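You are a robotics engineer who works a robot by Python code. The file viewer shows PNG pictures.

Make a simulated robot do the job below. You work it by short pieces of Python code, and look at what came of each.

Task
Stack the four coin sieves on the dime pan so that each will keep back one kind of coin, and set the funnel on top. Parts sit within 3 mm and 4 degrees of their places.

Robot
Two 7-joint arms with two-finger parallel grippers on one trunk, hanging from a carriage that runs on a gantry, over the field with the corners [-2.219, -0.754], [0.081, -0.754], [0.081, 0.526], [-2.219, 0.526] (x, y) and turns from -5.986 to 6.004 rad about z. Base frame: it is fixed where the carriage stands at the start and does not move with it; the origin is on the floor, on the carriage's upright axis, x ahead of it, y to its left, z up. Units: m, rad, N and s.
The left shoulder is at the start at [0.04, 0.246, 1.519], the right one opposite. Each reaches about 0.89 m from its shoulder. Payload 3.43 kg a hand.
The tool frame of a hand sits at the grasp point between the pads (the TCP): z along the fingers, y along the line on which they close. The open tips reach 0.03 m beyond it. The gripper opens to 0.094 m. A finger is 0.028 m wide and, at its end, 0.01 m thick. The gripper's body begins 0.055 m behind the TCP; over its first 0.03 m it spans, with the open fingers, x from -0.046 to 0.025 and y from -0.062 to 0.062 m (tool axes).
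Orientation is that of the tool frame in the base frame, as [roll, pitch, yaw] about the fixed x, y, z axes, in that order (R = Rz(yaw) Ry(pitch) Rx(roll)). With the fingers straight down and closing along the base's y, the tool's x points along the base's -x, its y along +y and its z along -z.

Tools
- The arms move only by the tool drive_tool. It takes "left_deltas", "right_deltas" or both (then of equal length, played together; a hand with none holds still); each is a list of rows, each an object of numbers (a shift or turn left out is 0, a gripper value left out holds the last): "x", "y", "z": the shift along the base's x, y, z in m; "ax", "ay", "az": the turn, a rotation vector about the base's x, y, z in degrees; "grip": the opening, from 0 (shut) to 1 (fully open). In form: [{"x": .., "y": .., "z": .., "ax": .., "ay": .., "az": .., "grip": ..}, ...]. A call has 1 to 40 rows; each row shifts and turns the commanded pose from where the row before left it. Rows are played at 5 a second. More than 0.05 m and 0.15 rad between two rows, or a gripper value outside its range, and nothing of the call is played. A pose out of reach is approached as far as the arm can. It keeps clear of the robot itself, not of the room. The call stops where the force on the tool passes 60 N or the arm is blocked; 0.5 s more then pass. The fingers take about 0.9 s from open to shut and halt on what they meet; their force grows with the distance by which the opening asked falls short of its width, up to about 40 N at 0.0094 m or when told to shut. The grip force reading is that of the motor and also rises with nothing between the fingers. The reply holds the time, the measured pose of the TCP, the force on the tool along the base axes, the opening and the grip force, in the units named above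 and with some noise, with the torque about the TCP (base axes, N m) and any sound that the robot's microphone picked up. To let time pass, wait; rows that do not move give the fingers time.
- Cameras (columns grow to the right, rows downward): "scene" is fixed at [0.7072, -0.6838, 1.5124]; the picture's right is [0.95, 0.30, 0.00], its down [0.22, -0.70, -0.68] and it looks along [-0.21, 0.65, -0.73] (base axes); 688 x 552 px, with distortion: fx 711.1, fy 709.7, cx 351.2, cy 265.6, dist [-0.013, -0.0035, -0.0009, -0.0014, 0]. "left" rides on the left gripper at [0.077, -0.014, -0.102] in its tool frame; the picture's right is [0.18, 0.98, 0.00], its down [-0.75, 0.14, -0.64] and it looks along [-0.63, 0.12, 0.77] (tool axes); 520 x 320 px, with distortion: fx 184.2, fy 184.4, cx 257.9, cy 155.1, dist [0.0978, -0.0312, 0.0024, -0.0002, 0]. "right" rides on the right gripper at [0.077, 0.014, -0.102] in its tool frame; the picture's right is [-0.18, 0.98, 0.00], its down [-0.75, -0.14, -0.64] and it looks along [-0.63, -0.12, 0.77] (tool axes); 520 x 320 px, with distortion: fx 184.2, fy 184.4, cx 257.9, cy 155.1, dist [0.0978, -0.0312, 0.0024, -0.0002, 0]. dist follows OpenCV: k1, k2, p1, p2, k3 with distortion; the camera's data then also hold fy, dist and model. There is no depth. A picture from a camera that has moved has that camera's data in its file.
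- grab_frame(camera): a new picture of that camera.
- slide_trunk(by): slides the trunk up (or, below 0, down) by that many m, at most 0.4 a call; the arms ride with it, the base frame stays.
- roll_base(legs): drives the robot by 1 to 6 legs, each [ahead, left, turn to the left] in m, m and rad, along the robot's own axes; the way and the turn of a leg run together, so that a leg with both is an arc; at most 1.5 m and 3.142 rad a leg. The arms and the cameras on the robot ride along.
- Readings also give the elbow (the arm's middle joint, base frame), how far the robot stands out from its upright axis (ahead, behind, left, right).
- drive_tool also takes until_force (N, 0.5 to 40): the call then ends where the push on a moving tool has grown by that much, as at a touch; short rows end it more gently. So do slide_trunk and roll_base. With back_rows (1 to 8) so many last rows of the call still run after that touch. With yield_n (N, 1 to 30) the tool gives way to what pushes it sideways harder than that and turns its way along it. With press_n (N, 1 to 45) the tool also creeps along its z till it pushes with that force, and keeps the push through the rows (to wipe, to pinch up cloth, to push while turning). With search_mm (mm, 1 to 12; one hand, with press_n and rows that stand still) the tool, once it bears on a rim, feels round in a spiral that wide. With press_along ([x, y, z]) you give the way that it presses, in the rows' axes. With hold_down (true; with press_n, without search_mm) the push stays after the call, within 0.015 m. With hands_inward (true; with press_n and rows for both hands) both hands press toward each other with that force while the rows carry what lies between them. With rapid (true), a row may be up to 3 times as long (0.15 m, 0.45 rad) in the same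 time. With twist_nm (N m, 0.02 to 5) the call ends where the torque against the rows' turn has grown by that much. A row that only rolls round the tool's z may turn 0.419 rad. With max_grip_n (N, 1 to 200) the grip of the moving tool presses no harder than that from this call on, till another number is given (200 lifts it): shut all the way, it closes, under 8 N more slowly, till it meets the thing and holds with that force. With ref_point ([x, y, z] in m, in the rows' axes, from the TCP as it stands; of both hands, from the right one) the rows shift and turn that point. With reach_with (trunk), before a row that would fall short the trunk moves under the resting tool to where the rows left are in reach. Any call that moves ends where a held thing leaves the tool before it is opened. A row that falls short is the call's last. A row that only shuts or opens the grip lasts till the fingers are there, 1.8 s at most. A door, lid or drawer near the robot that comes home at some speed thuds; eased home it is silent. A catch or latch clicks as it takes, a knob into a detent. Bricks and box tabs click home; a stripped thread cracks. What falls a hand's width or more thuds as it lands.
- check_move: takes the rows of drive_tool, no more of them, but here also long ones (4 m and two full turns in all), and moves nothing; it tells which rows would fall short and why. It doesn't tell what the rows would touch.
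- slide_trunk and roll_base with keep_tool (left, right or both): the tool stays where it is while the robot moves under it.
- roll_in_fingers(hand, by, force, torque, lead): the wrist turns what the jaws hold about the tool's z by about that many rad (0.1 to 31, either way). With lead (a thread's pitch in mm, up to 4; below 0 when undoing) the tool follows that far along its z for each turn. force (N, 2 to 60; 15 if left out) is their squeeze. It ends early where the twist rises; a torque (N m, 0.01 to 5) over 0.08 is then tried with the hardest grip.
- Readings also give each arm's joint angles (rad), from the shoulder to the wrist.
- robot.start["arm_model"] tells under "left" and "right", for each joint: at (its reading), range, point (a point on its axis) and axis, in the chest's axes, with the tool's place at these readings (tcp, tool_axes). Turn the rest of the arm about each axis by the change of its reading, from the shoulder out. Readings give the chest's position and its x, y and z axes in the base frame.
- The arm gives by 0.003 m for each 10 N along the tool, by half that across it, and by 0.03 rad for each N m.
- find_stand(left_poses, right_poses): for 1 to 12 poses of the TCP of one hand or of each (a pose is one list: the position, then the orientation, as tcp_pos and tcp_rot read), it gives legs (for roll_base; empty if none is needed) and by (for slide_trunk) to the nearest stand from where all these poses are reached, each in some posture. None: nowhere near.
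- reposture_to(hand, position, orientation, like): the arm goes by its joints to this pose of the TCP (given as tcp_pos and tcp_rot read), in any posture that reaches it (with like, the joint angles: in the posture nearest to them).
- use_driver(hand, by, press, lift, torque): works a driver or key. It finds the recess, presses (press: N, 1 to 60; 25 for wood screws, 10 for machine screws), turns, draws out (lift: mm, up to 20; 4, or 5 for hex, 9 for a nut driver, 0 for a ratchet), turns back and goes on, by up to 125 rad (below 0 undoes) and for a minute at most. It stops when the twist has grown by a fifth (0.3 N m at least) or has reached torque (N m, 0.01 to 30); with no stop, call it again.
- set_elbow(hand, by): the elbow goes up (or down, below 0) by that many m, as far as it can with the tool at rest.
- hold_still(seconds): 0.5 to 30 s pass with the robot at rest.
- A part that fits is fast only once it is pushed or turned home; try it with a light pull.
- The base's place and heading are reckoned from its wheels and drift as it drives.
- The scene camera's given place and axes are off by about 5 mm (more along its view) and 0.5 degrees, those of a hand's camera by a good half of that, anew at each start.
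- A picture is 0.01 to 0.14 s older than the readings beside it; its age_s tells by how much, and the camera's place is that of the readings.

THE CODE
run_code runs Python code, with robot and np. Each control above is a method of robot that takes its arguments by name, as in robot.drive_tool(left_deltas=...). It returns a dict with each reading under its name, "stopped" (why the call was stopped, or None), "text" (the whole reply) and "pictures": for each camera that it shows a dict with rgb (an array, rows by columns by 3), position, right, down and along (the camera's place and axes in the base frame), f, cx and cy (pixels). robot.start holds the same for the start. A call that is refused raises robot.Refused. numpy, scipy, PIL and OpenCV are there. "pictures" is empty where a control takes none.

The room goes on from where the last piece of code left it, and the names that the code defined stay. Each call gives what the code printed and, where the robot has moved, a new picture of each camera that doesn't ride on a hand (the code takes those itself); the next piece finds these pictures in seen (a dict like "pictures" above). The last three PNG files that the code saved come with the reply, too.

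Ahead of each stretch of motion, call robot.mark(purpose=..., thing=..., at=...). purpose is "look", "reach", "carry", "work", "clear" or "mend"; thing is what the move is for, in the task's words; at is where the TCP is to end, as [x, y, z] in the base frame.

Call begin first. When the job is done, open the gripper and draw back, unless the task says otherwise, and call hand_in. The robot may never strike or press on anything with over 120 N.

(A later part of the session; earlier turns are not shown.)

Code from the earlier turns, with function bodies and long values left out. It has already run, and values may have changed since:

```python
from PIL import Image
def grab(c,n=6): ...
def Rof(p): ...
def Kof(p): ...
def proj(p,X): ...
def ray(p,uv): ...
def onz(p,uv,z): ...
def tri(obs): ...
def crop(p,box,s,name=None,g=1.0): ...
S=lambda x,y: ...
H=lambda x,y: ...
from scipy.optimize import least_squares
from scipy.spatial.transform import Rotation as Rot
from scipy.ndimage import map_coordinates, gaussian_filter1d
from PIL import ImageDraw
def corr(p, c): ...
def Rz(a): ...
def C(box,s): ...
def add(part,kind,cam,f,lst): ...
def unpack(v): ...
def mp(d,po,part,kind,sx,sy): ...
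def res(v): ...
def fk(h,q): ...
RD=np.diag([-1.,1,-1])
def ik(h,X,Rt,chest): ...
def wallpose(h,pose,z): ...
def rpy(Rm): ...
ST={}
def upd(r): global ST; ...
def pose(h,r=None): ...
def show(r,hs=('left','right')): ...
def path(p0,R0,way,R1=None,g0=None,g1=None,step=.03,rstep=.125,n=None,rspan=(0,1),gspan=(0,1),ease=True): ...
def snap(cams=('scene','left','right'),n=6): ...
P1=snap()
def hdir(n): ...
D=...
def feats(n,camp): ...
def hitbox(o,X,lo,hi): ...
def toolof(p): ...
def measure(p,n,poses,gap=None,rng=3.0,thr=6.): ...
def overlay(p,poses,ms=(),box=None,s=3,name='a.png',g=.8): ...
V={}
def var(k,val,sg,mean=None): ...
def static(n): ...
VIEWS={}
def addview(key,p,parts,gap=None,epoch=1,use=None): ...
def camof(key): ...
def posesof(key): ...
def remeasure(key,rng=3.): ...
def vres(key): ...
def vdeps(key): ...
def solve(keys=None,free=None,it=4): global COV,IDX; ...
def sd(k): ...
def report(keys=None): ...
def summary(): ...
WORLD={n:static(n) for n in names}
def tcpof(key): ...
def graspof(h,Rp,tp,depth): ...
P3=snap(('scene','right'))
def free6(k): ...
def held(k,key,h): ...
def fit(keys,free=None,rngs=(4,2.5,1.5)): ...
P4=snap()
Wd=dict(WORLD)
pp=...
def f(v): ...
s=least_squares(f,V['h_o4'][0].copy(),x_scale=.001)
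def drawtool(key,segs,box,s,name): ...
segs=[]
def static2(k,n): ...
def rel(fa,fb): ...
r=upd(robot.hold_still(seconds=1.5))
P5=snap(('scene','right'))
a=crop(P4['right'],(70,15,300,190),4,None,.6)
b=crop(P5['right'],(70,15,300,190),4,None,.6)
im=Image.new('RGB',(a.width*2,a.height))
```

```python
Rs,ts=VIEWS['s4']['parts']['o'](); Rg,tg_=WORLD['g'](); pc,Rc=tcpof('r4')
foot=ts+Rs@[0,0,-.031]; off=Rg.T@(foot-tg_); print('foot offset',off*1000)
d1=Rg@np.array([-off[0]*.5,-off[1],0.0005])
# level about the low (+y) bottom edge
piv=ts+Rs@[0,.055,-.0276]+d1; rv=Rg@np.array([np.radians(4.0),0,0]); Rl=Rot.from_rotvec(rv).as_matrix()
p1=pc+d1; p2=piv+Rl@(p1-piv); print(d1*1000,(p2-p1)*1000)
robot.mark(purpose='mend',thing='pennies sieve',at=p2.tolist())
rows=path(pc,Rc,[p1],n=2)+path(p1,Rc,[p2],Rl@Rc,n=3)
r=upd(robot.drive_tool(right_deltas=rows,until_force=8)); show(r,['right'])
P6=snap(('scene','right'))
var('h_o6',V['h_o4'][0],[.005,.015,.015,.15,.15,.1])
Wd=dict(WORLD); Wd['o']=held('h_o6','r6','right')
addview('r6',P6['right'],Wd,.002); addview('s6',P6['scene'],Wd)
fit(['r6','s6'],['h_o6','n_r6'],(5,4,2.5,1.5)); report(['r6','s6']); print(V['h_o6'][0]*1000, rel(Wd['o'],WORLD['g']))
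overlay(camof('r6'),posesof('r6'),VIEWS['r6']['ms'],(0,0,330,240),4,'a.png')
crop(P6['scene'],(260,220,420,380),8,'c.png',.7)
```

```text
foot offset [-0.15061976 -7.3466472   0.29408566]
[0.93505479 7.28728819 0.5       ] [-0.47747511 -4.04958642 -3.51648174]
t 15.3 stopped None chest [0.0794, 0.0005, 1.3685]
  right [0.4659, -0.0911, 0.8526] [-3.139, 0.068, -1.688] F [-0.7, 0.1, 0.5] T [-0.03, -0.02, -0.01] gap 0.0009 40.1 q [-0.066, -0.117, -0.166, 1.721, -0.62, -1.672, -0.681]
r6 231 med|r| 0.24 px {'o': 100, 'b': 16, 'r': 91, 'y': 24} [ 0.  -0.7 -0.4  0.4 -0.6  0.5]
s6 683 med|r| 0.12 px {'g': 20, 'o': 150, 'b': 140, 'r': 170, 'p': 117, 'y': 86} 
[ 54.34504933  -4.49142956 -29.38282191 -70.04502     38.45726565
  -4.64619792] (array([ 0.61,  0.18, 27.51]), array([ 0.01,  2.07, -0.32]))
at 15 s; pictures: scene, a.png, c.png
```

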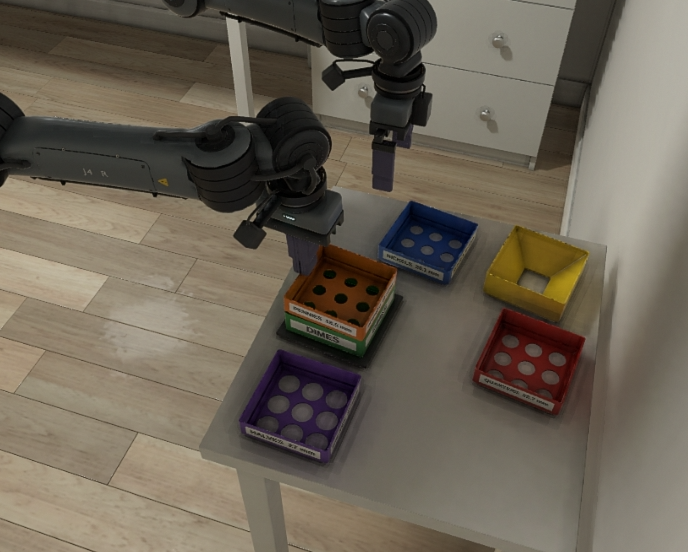

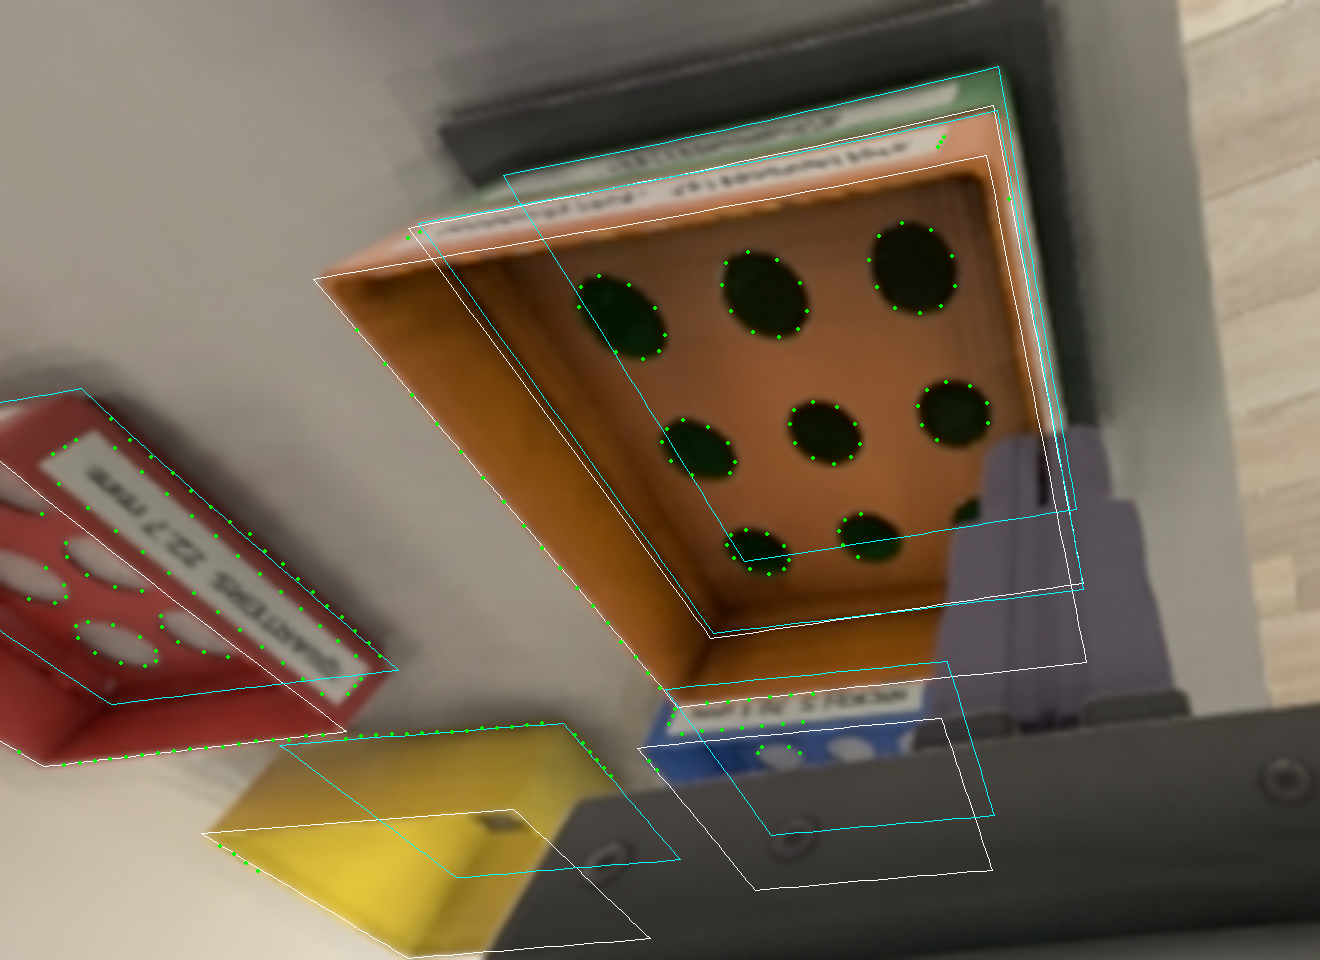

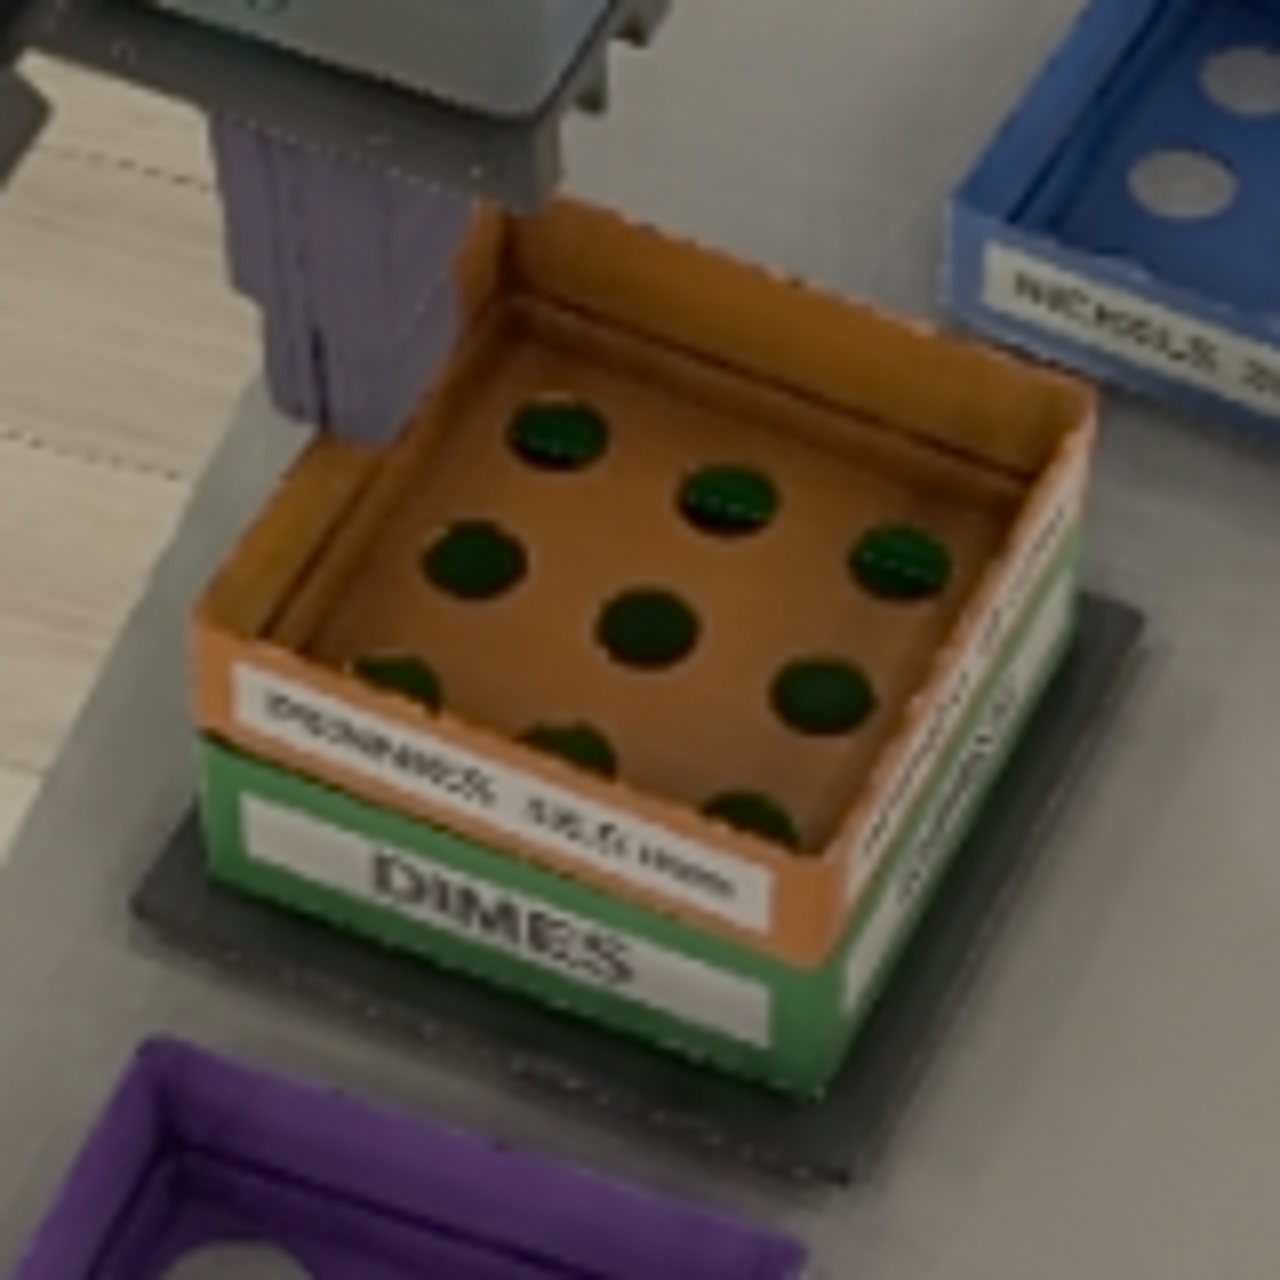

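```python
def rectify(key,n,o,ex,ey,w,h,s=12,g=.7):
    p=camof(key); Rp,tp=VIEWS[key]['parts'][n]()
    a,b=np.meshgrid(np.arange(int(w*s))/s/1000,np.arange(int(h*s))/s/1000)
    X=np.array(o)+a[...,None]*np.array(ex)+b[...,None]*np.array(ey); uv=proj(p,X.reshape(-1,3)@Rp.T+tp)
    im=np.stack([map_coordinates(p['rgb'][...,k],[uv[:,1],uv[:,0]],order=3,mode='nearest') for k in range(3)],1).reshape(a.shape+(3,))
    return np.clip(im,0,255)
def prof(im,s=12): return im.mean(1)
import matplotlib; matplotlib.use('Agg'); import matplotlib.pyplot as plt
fig,ax=plt.subplots(3,2,figsize=(16,13))
for key,n,o,ex,a in [('r3','o',(.053,-.03,.003),(0,1,0),ax[0,0]),('r2','p',(-.053,-.01,.003),(0,1,0),ax[0,1]),('r2','p',(-.03,.053,.003),(1,0,0),ax[1,0]),('s0','o',(-.03,.053,.003),(1,0,0),ax[1,1])]:
    im=rectify(key,n,o,ex,(0,0,-1),50,50); a.plot(np.arange(im.shape[0])/12-3,im.mean(1)); a.grid(); a.set_title(key+n)
im=rectify('r3','o',(-.062,-.045,0),(0,1,0),(1,0,0),20,16); ax[2,0].plot(np.arange(im.shape[0])/12-62,im.mean(1)); ax[2,0].grid()
im=rectify('r3','o',(-.04,-.064,0),(1,0,0),(0,1,0),40,18); ax[2,1].plot(np.arange(im.shape[0])/12-64,im.mean(1)); ax[2,1].grid()
plt.tight_layout(); plt.savefig('a.png',dpi=90)
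```

```text
Traceback (most recent call last):
  File "code16", line 9, in <module>
    import matplotlib; matplotlib.use('Agg'); import matplotlib.pyplot as plt
    ^^^^^^^^^^^^^^^^^
ModuleNotFoundError: No module named 'matplotlib'
at 15 s; pictures: none, as the robot has not moved
```

```python
np.set_printoptions(linewidth=220,suppress=True)
ims=[]
for key,n,o,ex in [('r3','o',(.053,-.03,.003),(0,1,0)),('r2','p',(-.053,-.01,.003),(0,1,0)),('r2','p',(-.03,.053,.003),(1,0,0)),('s0','o',(-.03,.053,.003),(1,0,0))]:
    im=rectify(key,n,o,ex,(0,0,-1),35,50); pr=im.mean((1,2)); z=np.arange(len(pr))/12-3
    m=(z>18)&(z<30); print(key,n,'dark line at',z[m][np.argmin(pr[m])].round(1),pr[::12].round(0)); ims.append(im)
Image.fromarray((255*(np.hstack(ims)/255)**.6).astype(np.uint8)).save('a.png')
ims=[]
for key,n,o,ex,ey in [('r3','o',(-.062,-.045,0),(0,1,0),(1,0,0)),('r3','o',(-.04,-.064,0),(1,0,0),(0,1,0)),('r2','p',(-.062,-.03,0),(0,1,0),(1,0,0)),('r2','p',(.062,-.03,0),(0,1,0),(-1,0,0))]:
    im=rectify(key,n,o,ex,ey,20,16,s=20); ims.append(im); print(key,n,(im.mean(1)@hdir(n))[::10].round(0)); print('   lum',im.mean((1,2))[::10].round(0))
Image.fromarray((255*(np.hstack(ims)/255)**.6).astype(np.uint8)).save('b.png')
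```

```text
r3 o dark line at 24.5 [127. 110.  86.  74.  72.  71.  71.  69.  68.  66.  65.  64.  63.  63.  62.  61.  60.  59.  58.  56.  54.  53.  51.  48.  45.  41.  34.  27.  27.  33.  40.  43.  43.  42.  40.  39.  40.  39.  38.  36.  37.  39.  41.
  42.  43.  45.  47.  49.  50.  52.]
r2 p dark line at 24.2 [110.  84.  68.  66.  65.  64.  62.  60.  59.  58.  58.  57.  56.  56.  55.  55.  54.  54.  53.  52.  52.  50.  49.  45.  41.  35.  28.  23.  26.  35.  41.  42.  41.  38.  36.  36.  36.  35.  33.  31.  32.  34.  35.
  36.  36.  36.  41.  46.  50.  54.]
r2 p dark line at 24.8 [79. 74. 68. 63. 62. 61. 61. 60. 58. 56. 55. 54. 53. 52. 51. 50. 49. 48. 47. 45. 44. 43. 41. 39. 36. 32. 28. 24. 23. 25. 28. 31. 33. 33. 32. 30. 29. 28. 27. 26. 26. 27. 28. 29. 30. 31. 32. 34. 36. 39.]
s0 o dark line at 24.7 [66. 62. 57. 54. 54. 53. 53. 51. 50. 50. 50. 49. 47. 45. 44. 42. 40. 39. 38. 38. 38. 37. 36. 35. 33. 28. 23. 19. 18. 21. 26. 30. 32. 31. 29. 27. 25. 24. 23. 22. 22. 22. 24. 26. 29. 30. 31. 32. 32. 33.]
r3 o [11. 10. 10.  9.  9.  9.  9. 10. 11. 15. 21. 31. 43. 56. 65. 70. 68. 63. 56. 50. 46. 45. 46. 47. 49. 52. 55. 57. 59. 59. 59. 57.]
   lum [ 88.  83.  77.  74.  73.  69.  66.  63.  67.  84. 102. 109. 104.  90.  80.  77.  70.  58.  50.  45.  42.  43.  46.  47.  49.  53.  57.  61.  62.  62.  63.  64.]
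r3 o [23. 23. 22. 21. 20. 19. 17. 17. 22. 29. 32. 28. 21. 19. 26. 41. 61. 77. 86. 88. 82. 71. 60. 54. 53. 55. 57. 58. 58. 58. 58. 56.]
   lum [ 84.  78.  77.  73.  67.  63.  56.  51.  50.  64. 107. 140. 125. 112. 144. 153. 129. 113. 102.  97.  95.  75.  51.  47.  50.  53.  56.  56.  57.  57.  57.  57.]
r2 p [-15. -13. -12. -11. -10.  -9.  -9.  -9.  -8.  -7.  -5.  -1.   5.  12.  18.  24.  27.  29.  30.  30.  30.  30.  30.  30.  30.  29.  29.  29.  29.  29.  29.  29.]
   lum [152. 138. 127. 122. 121. 121. 119. 118. 116. 116. 116. 114. 108.  97.  85.  75.  69.  66.  65.  65.  64.  63.  62.  61.  60.  59.  58.  57.  56.  56.  56.  56.]
r2 p [-7. -8. -8. -8. -8. -8. -8. -6. -2.  4. 10. 16. 20. 22. 22. 20. 17. 14. 12. 11. 10. 10. 10.  9.  9.  9.  9.  9.  9.  8.  8.  8.]
   lum [111. 100.  93.  93.  99. 112. 129. 137. 131. 111.  90.  78.  75.  74.  75.  75.  74.  70.  68.  69.  71.  72.  73.  73.  74.  74.  74.  74.  74.  74.  74.  75.]
at 15 s; pictures: a.png, b.png
```

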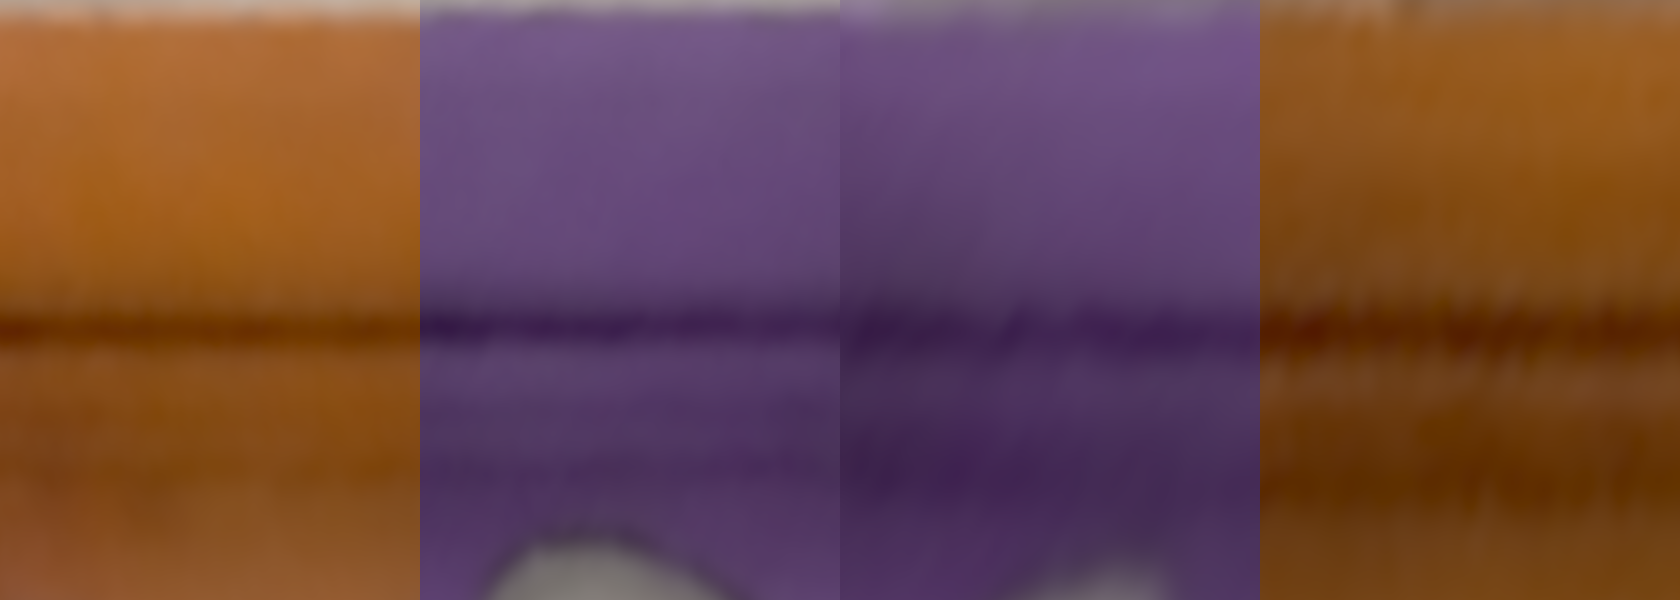

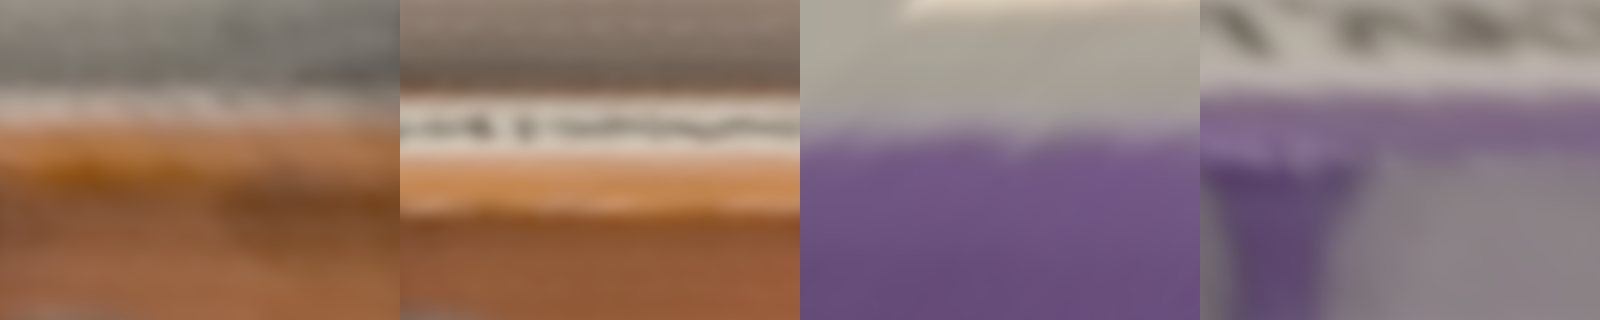

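```python
pr,Rr=pose('right')
robot.mark(purpose='carry',thing='pennies sieve',at=(pr+[0,0,-.002]).tolist())
r=upd(robot.drive_tool(right_deltas=[dict(z=-.002),dict(grip=.2)])); show(r,['right'])
pr,Rr=pose('right'); pl,Rl=pose('left')
Xb,Rb=graspof('left',*WORLD['b'](),.022)
Xw=np.array([.47,-.25,.90]); Rw=graspof('right',*WORLD['r'](),.022)[1]
robot.mark(purpose='reach',thing='nickels sieve',at=Xb.tolist())
lrows=path(pl,Rl,[Xb+[0,0,.05]],Rb,1.,.3,rstep=.145); n=len(lrows)
rrows=path(pr,Rr,[pr+[0,-.004,.025],pr+[0,-.05,.045],Xw],Rw,.2,.3,n=n,rspan=(.15,1))
print(n,robot.check_move(left_deltas=lrows,right_deltas=rrows)['text'])
r=upd(robot.drive_tool(left_deltas=lrows,right_deltas=rrows)); show(r)
P7=snap()
def stackvar(n,k,below,dz):
    Rb_,tb=WORLD[below](); var(k,np.r_[tb+[0,0,dz],Rot.from_matrix(Rb_).as_rotvec()],[.005,.005,.005,.05,.05,.05]); WORLD[n]=free6(k)
stackvar('o','k_o','g',.028)
addview('s7',P7['scene'],WORLD); addview('l7',P7['left'],WORLD,r['left_finger_gap']); addview('r7',P7['right'],WORLD,r['right_finger_gap'])
fit(['s7','l7','r7'],['k_o','n_l7','n_r7']); report(['s7','l7','r7']); print(rel(WORLD['o'],WORLD['g']))
overlay(camof('l7'),posesof('l7'),VIEWS['l7']['ms'],(0,0,520,240),3,'a.png')
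overlay(camof('r7'),posesof('r7'),VIEWS['r7']['ms'],(0,0,520,240),3,'b.png')
crop(P7['scene'],(260,220,420,380),8,'c.png',.7)
```

```text
t 16.2 stopped None chest [0.0794, 0.0005, 1.3685]
  right [0.4658, -0.0894, 0.8511] [-3.139, 0.067, -1.687] F [-1.2, 0.1, -1.2] T [-0.01, 0.01, 0.01] gap 0.0186 0.1 q [-0.066, -0.112, -0.169, 1.716, -0.618, -1.667, -0.677]
16 every row is in reach
t 19.9 stopped None chest [0.0794, 0.0005, 1.3686]
  left [0.5455, 0.071, 0.8425] [3.139, -0.007, 1.392] F [-1.1, 0.1, 0.0] T [0.03, -0.02, -0.01] gap 0.0281 0.0 q [0.237, -0.091, -0.241, 1.36, -0.726, -1.621, -0.768]
  right [0.4694, -0.2498, 0.9011] [-3.139, 0.006, -1.73] F [-0.3, -1.1, 0.2] T [0.01, 0.0, 0.04] gap 0.0278 0.1 q [-0.058, -0.197, 0.274, 1.913, -0.637, -1.855, -1.084]
s7 659 med|r| 0.13 px {'g': 20, 'o': 132, 'b': 134, 'r': 170, 'p': 117, 'y': 86} 
l7 231 med|r| 0.13 px {'g': 9, 'b': 94, 'r': 63, 'y': 65} [ 1.6  1.3  1.4 -1.3  0.6  0. ]
r7 148 med|r| 0.11 px {'o': 19, 'r': 29, 'p': 100} [-0.6  0.   1.   0.4  0.2 -0.4]
(array([-0.44,  1.06, 24.19]), array([ 0.07, -0.17, -0.44]))
at 20 s; pictures: scene, a.png, b.png, c.png
```

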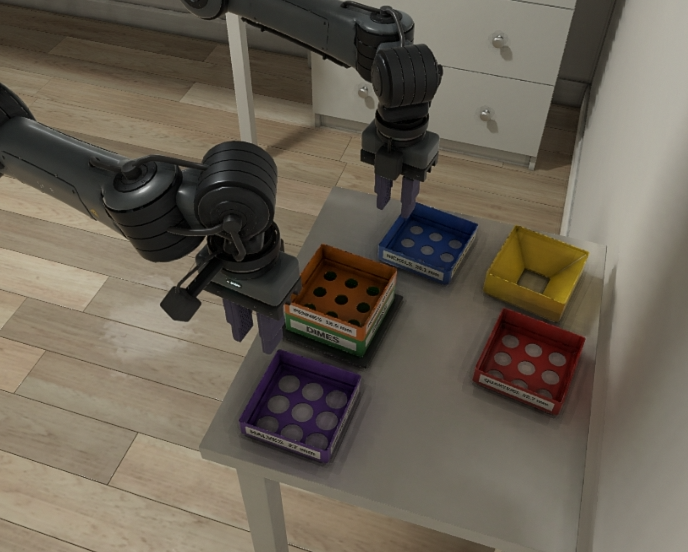

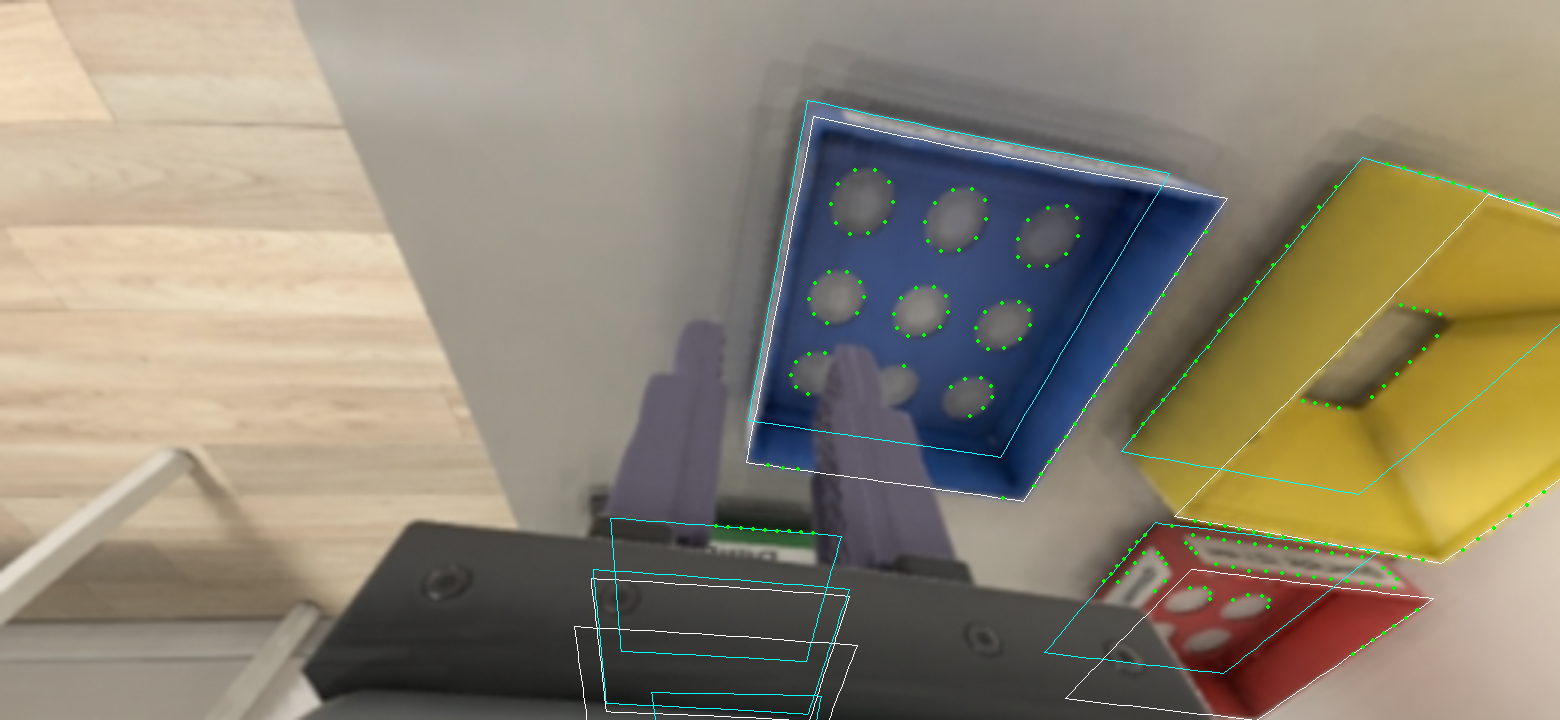

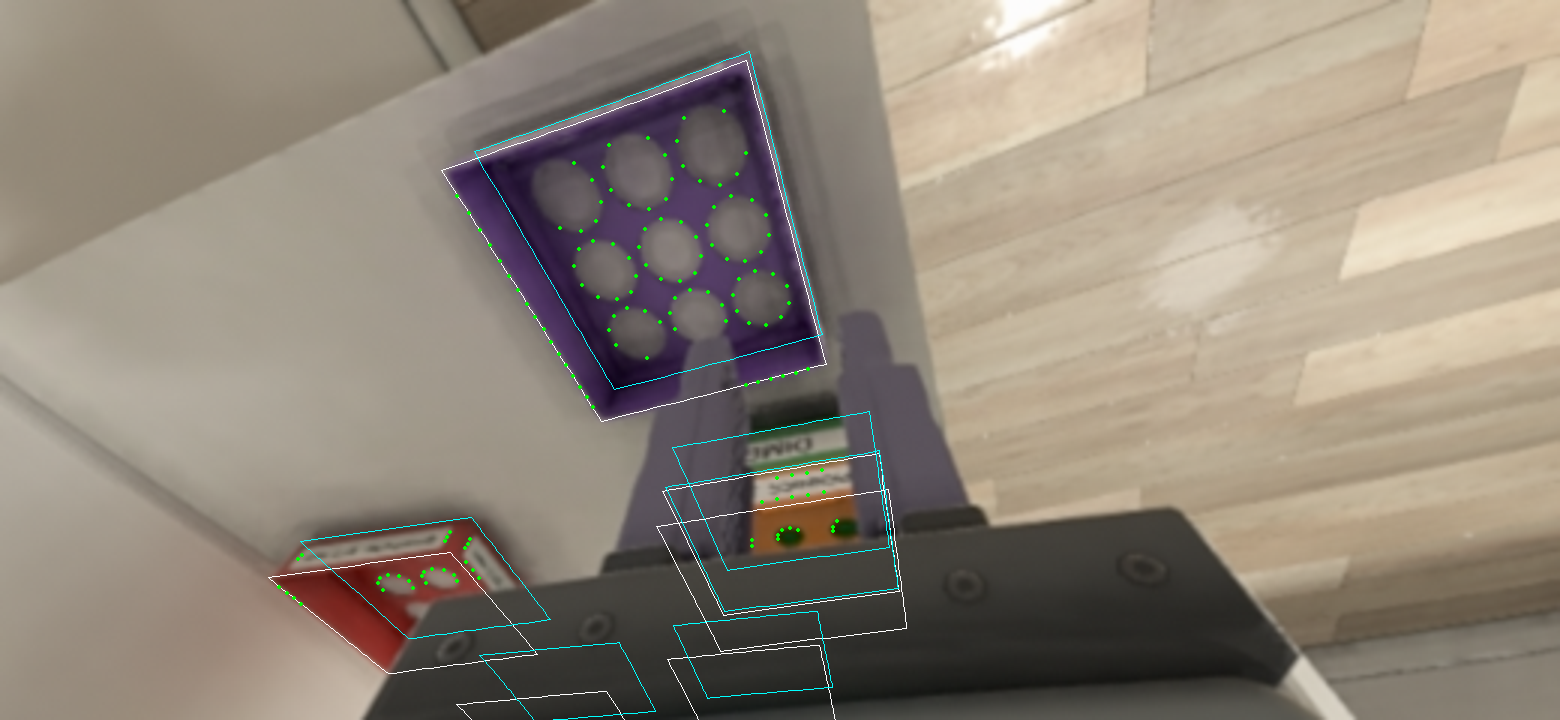

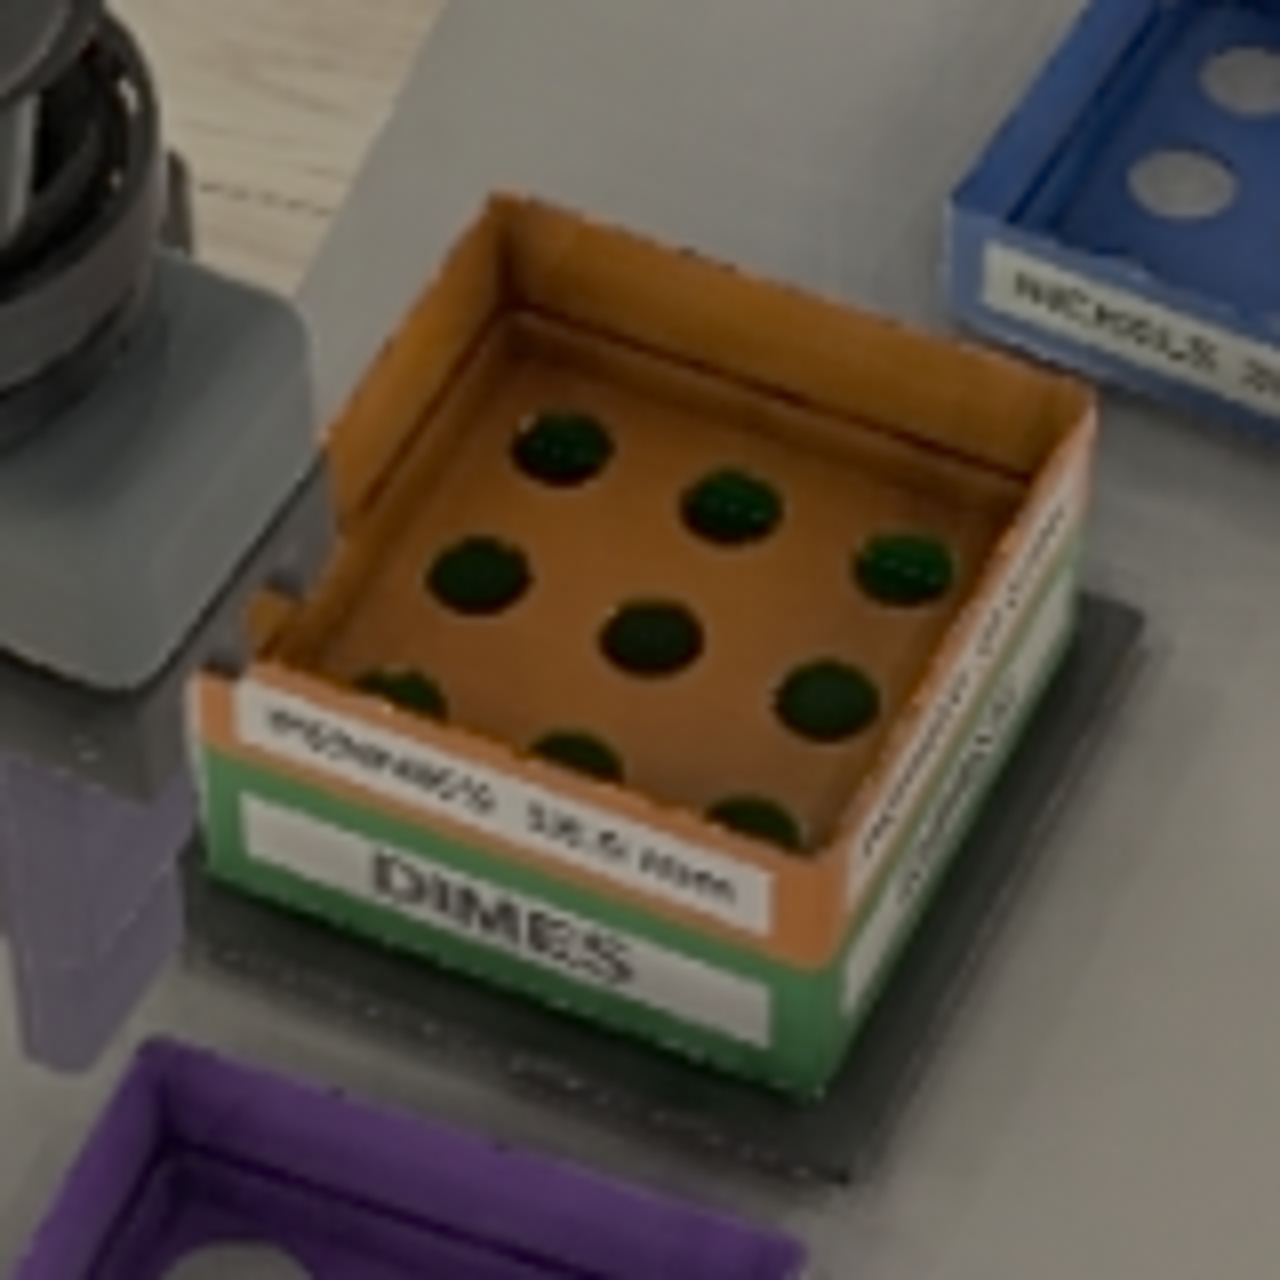

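```python
def stacked(n,below):
    k='k_'+n; var(k,[0,0,.0263,0],[.001,.001,.0005,.015]); fb=WORLD[below]
    def f():
        Rb_,tb=fb(); v=V[k][0]; return Rb_@Rz(v[3]),tb+Rb_@v[:3]
    f.deps=[k]+fb.deps; WORLD[n]=f
stacked('o','g')
for k in('s7','l7','r7'): VIEWS[k]['parts']['o']=WORLD['o']
for k in('r4','s4'): VIEWS[k]['parts']['g']=WORLD['g']
fit(list(VIEWS),None,(2.,1.5)); report(['s7','l7','r7']); summary(); print(V['k_o'][0]*1000)
def cur(h,key):
    pc,Rc=tcpof(key); pr,Rr=pose(h); print('  cam-vs-reading',((pc-pr)*1000).round(1),(Rot.from_matrix(Rc@Rr.T).as_rotvec()*1000).round(1))
    return .7*pc+.3*pr, Rot.from_matrix([Rc,Rr]).mean().as_matrix()
p,Rl=cur('left','l7'); Xb,Rb=graspof('left',*WORLD['b'](),.022); print(p,Xb)
robot.mark(purpose='reach',thing='nickels sieve',at=Xb.tolist())
r=upd(robot.drive_tool(left_deltas=path(p,Rl,[Xb],Rb,.3,.14,step=.018)+[dict(grip=0.)],max_grip_n=15)); show(r,['left'])
P8=snap(('left',))
var('h_b8',[.0542,0,-.008,0,0,0],[.0004,.003,.003,.02,.02,.02])
Wd=dict(WORLD); Wd['b']=held('h_b8','l8','left')
addview('l8',P8['left'],Wd,.002); fit(['l8'],['h_b8','n_l8']); report(['l8']); print(V['h_b8'][0]*1000)
crop(P8['left'],(180,20,500,220),5,'a.png')
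```

```text
s7 677 med|r| 0.14 px {'g': 20, 'o': 150, 'b': 134, 'r': 170, 'p': 117, 'y': 86} 
l7 231 med|r| 0.12 px {'g': 9, 'b': 94, 'r': 63, 'y': 65} [ 0.5  0.2  0.5 -0.8  0.4 -0.1]
r7 151 med|r| 0.12 px {'o': 22, 'r': 29, 'p': 100} [-0.4  0.2  0.9  0.2  0.3 -0.2]
{'W': np.float64(110.7), 'Hw': np.float64(27.5), 'Hf': np.float64(31.8), 'tf': np.float64(0.5), 'pitch': np.float64(31.7), 'Ll': np.float64(47.2), 'Lt': np.float64(4.8), 'Lb': np.float64(21.7), 'Hg': np.float64(35.4), 'Lgt': np.float64(8.7), 'Lgb': np.float64(26.5), 'Hy': np.float64(38.8), 'Ty': np.float64(20.2), 'Hty': np.float64(40.1), 'zs': np.float64(785.0), 'zg': np.float64(794.8), 'zy': np.float64(797.0)}
sd z [1.30319137 1.30950514 1.3083683 ]
g [ 0.5191 -0.0988] -6.78 [0.4 0.5 2.4]
o [ 0.7151 -0.2717] -2.49 [0.5 0.6 2.2]
b [0.601  0.0619] -10.3 [0.5 0.5 2. ]
r [ 0.7723 -0.105 ] -9.09 [0.5 0.6 1.9]
p [ 0.5212 -0.2558] -3.14 [0.4 0.5 1.7]
y [0.7597 0.0439] -12.29 [0.6 0.7 2.6]
scene [2.6 1.4 6.6] [ 0.15  0.53 -0.48]
left [-0.9 -0.6  0.3] [0.19 0.04 0.16]
right [-2.5  1.9 -1.2] [-0.25 -0.13  0.06]
base0 [-0.59877154  0.44418623 -0.27379628] bias [0.19136347 0.14310121 0.14223606]
[ 0.29849797 -0.09154982 25.95107942 -6.26483325]
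  cam-vs-reading [ 1.9 -0.3  2.5] [-2.9 -2.2  0.9]
[0.54686475 0.07078338 0.84422247] [0.54790761 0.07154943 0.79303343]
t 21.9 stopped None chest [0.0794, 0.0005, 1.3686]
  left [0.5495, 0.0731, 0.7915] [-3.136, 0.002, 1.391] F [0.1, 0.8, 0.3] T [0.0, -0.05, 0.03] gap 0.0009 35.9 q [0.291, -0.024, -0.351, 1.182, -0.66, -1.442, -0.75]
l8 129 med|r| 0.15 px {'b': 88, 'r': 14, 'y': 27} [-0.5  1.3 -0.1 -1.4 -0.   0.9]
[53.44294191 -0.86575476 -8.25840995 -0.29036477  8.79296481 -3.07982097]
at 22 s; pictures: scene, a.png
```

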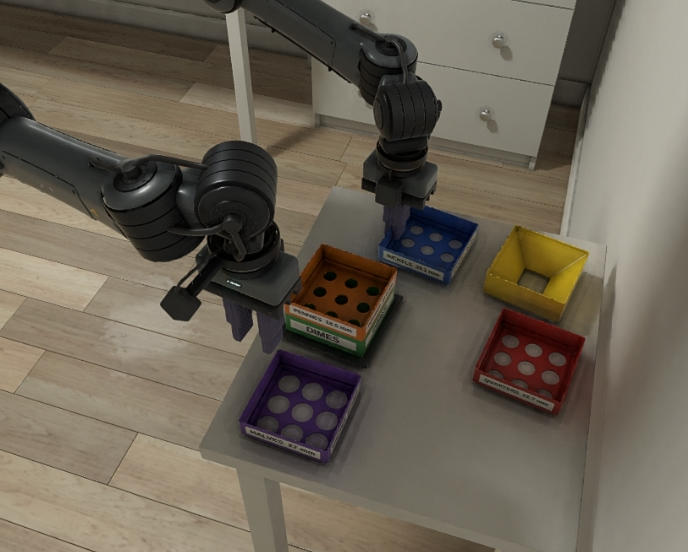

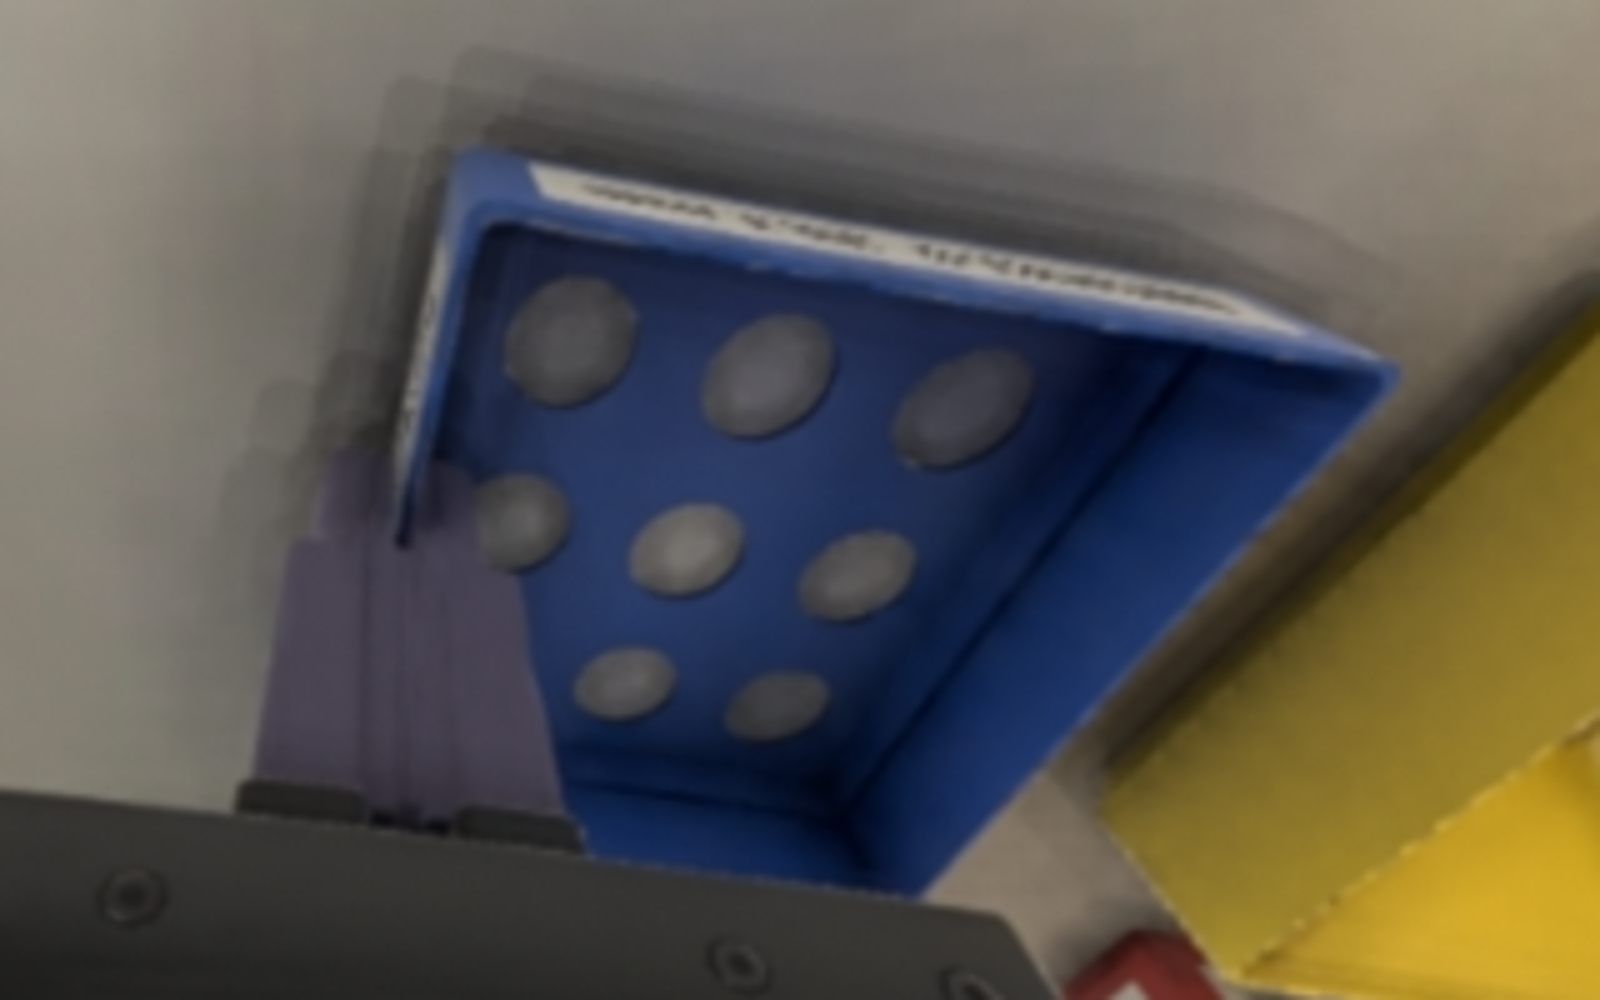

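```python
Ro,to=WORLD['o'](); Xp,Rp_=graspof('left',Ro,to+[0,0,.026],.022)
robot.mark(purpose='carry',thing='nickels sieve',at=Xp.tolist())
r=upd(robot.drive_tool(left_deltas=[dict(z=.008),dict(z=.012),dict(z=.008)])); show(r,['left'])
def heldfit(n,h,tag,prev,cams=None,N=4,pr=(.005,.015,.015,.15,.15,.1),rngs=(5,4,2.5,1.5)):
    Pk=snap(cams or (h,),N); k='h_%s%s'%(n,tag); key=h[0]+tag
    var(k,V[prev][0],list(pr)); Wd=dict(WORLD); Wd[n]=held(k,key,h)
    addview(key,Pk[h],Wd,.002); keys=[key]
    if 'scene' in Pk: addview('s'+tag,Pk['scene'],Wd); keys.append('s'+tag)
    fit(keys,[k,'n_'+key],rngs); report(keys); print(k,(V[k][0]*1000).round(1)); return Pk,Wd[n]
P9,fb=heldfit('b','left','9','h_b8')
overlay(camof('l9'),posesof('l9'),VIEWS['l9']['ms'],(180,20,500,220),5,'a.png')
```

```text
t 22.9 stopped None chest [0.0793, 0.0005, 1.3685]
  left [0.5481, 0.0727, 0.8193] [-3.137, 0.001, 1.39] F [-0.2, 0.4, -1.3] T [0.0, 0.01, -0.03] gap 0.0007 35.7 q [0.264, -0.059, -0.279, 1.274, -0.709, -1.543, -0.756]
l9 147 med|r| 0.24 px {'b': 89, 'r': 22, 'y': 36} [ 0.8  1.8 -0.3 -0.9  0.6  1.5]
h_b9 [53.3 -0.7 -7.9  4.7 21.7 -1.4]
at 23 s; pictures: scene, a.png
```

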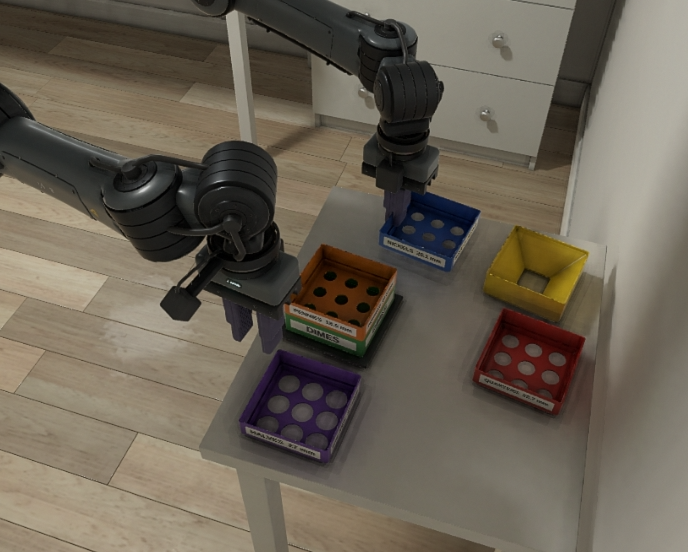

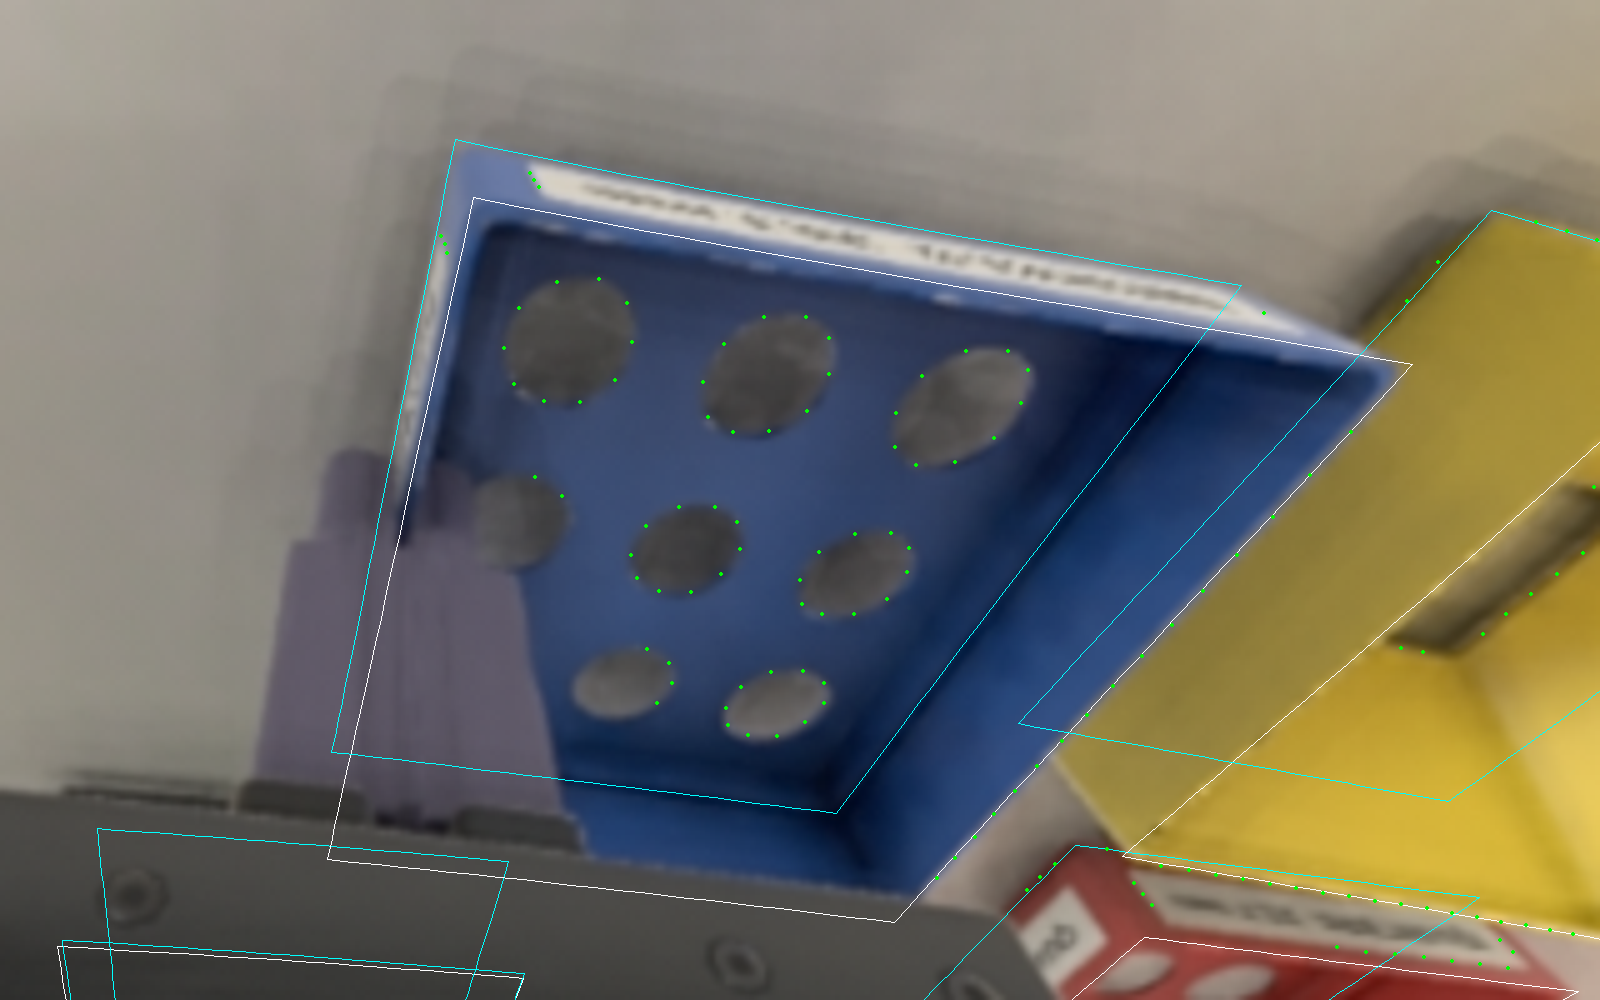

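```python
def tcp_for(h,k,Rt_part,t_part):
    # TCP pose that puts the held part at the given pose
    R0=(Rz(np.pi/2 if h=='right' else -np.pi/2)@RD).T; v=V[k][0]
    Rt_=Rt_part@(R0@Rot.from_rotvec(v[3:]).as_matrix()).T
    return t_part-Rt_@R0@v[:3],Rt_
p,Rl=cur('left','l9'); Xp,Rp_=tcp_for('left','h_b9',Ro,to+[0,0,.026]); print(Xp,rpy(Rp_))
Xh=Xp+[0,0,.017]
rows=path(p,Rl,[p+[-.002,-.003,.035],p*[1,1,0]+[-.018,-.035,.887],(p+Xh)/2*[1,1,0]+[-.022,-.045,.888],Xh],Rp_,step=.028,rspan=(.2,1))
print(len(rows),robot.check_move(left_deltas=rows)['text'])
```

```text
cam-vs-reading [ 0.7 -0.2  1.8] [-1.6  0.2  1.9]
[ 0.46639752 -0.09166671  0.8534338 ] [np.float64(3.1198533055074056), np.float64(0.004714150132252515), np.float64(1.4475950633987105)]
11 every row is in reach
at 23 s; pictures: scene
```

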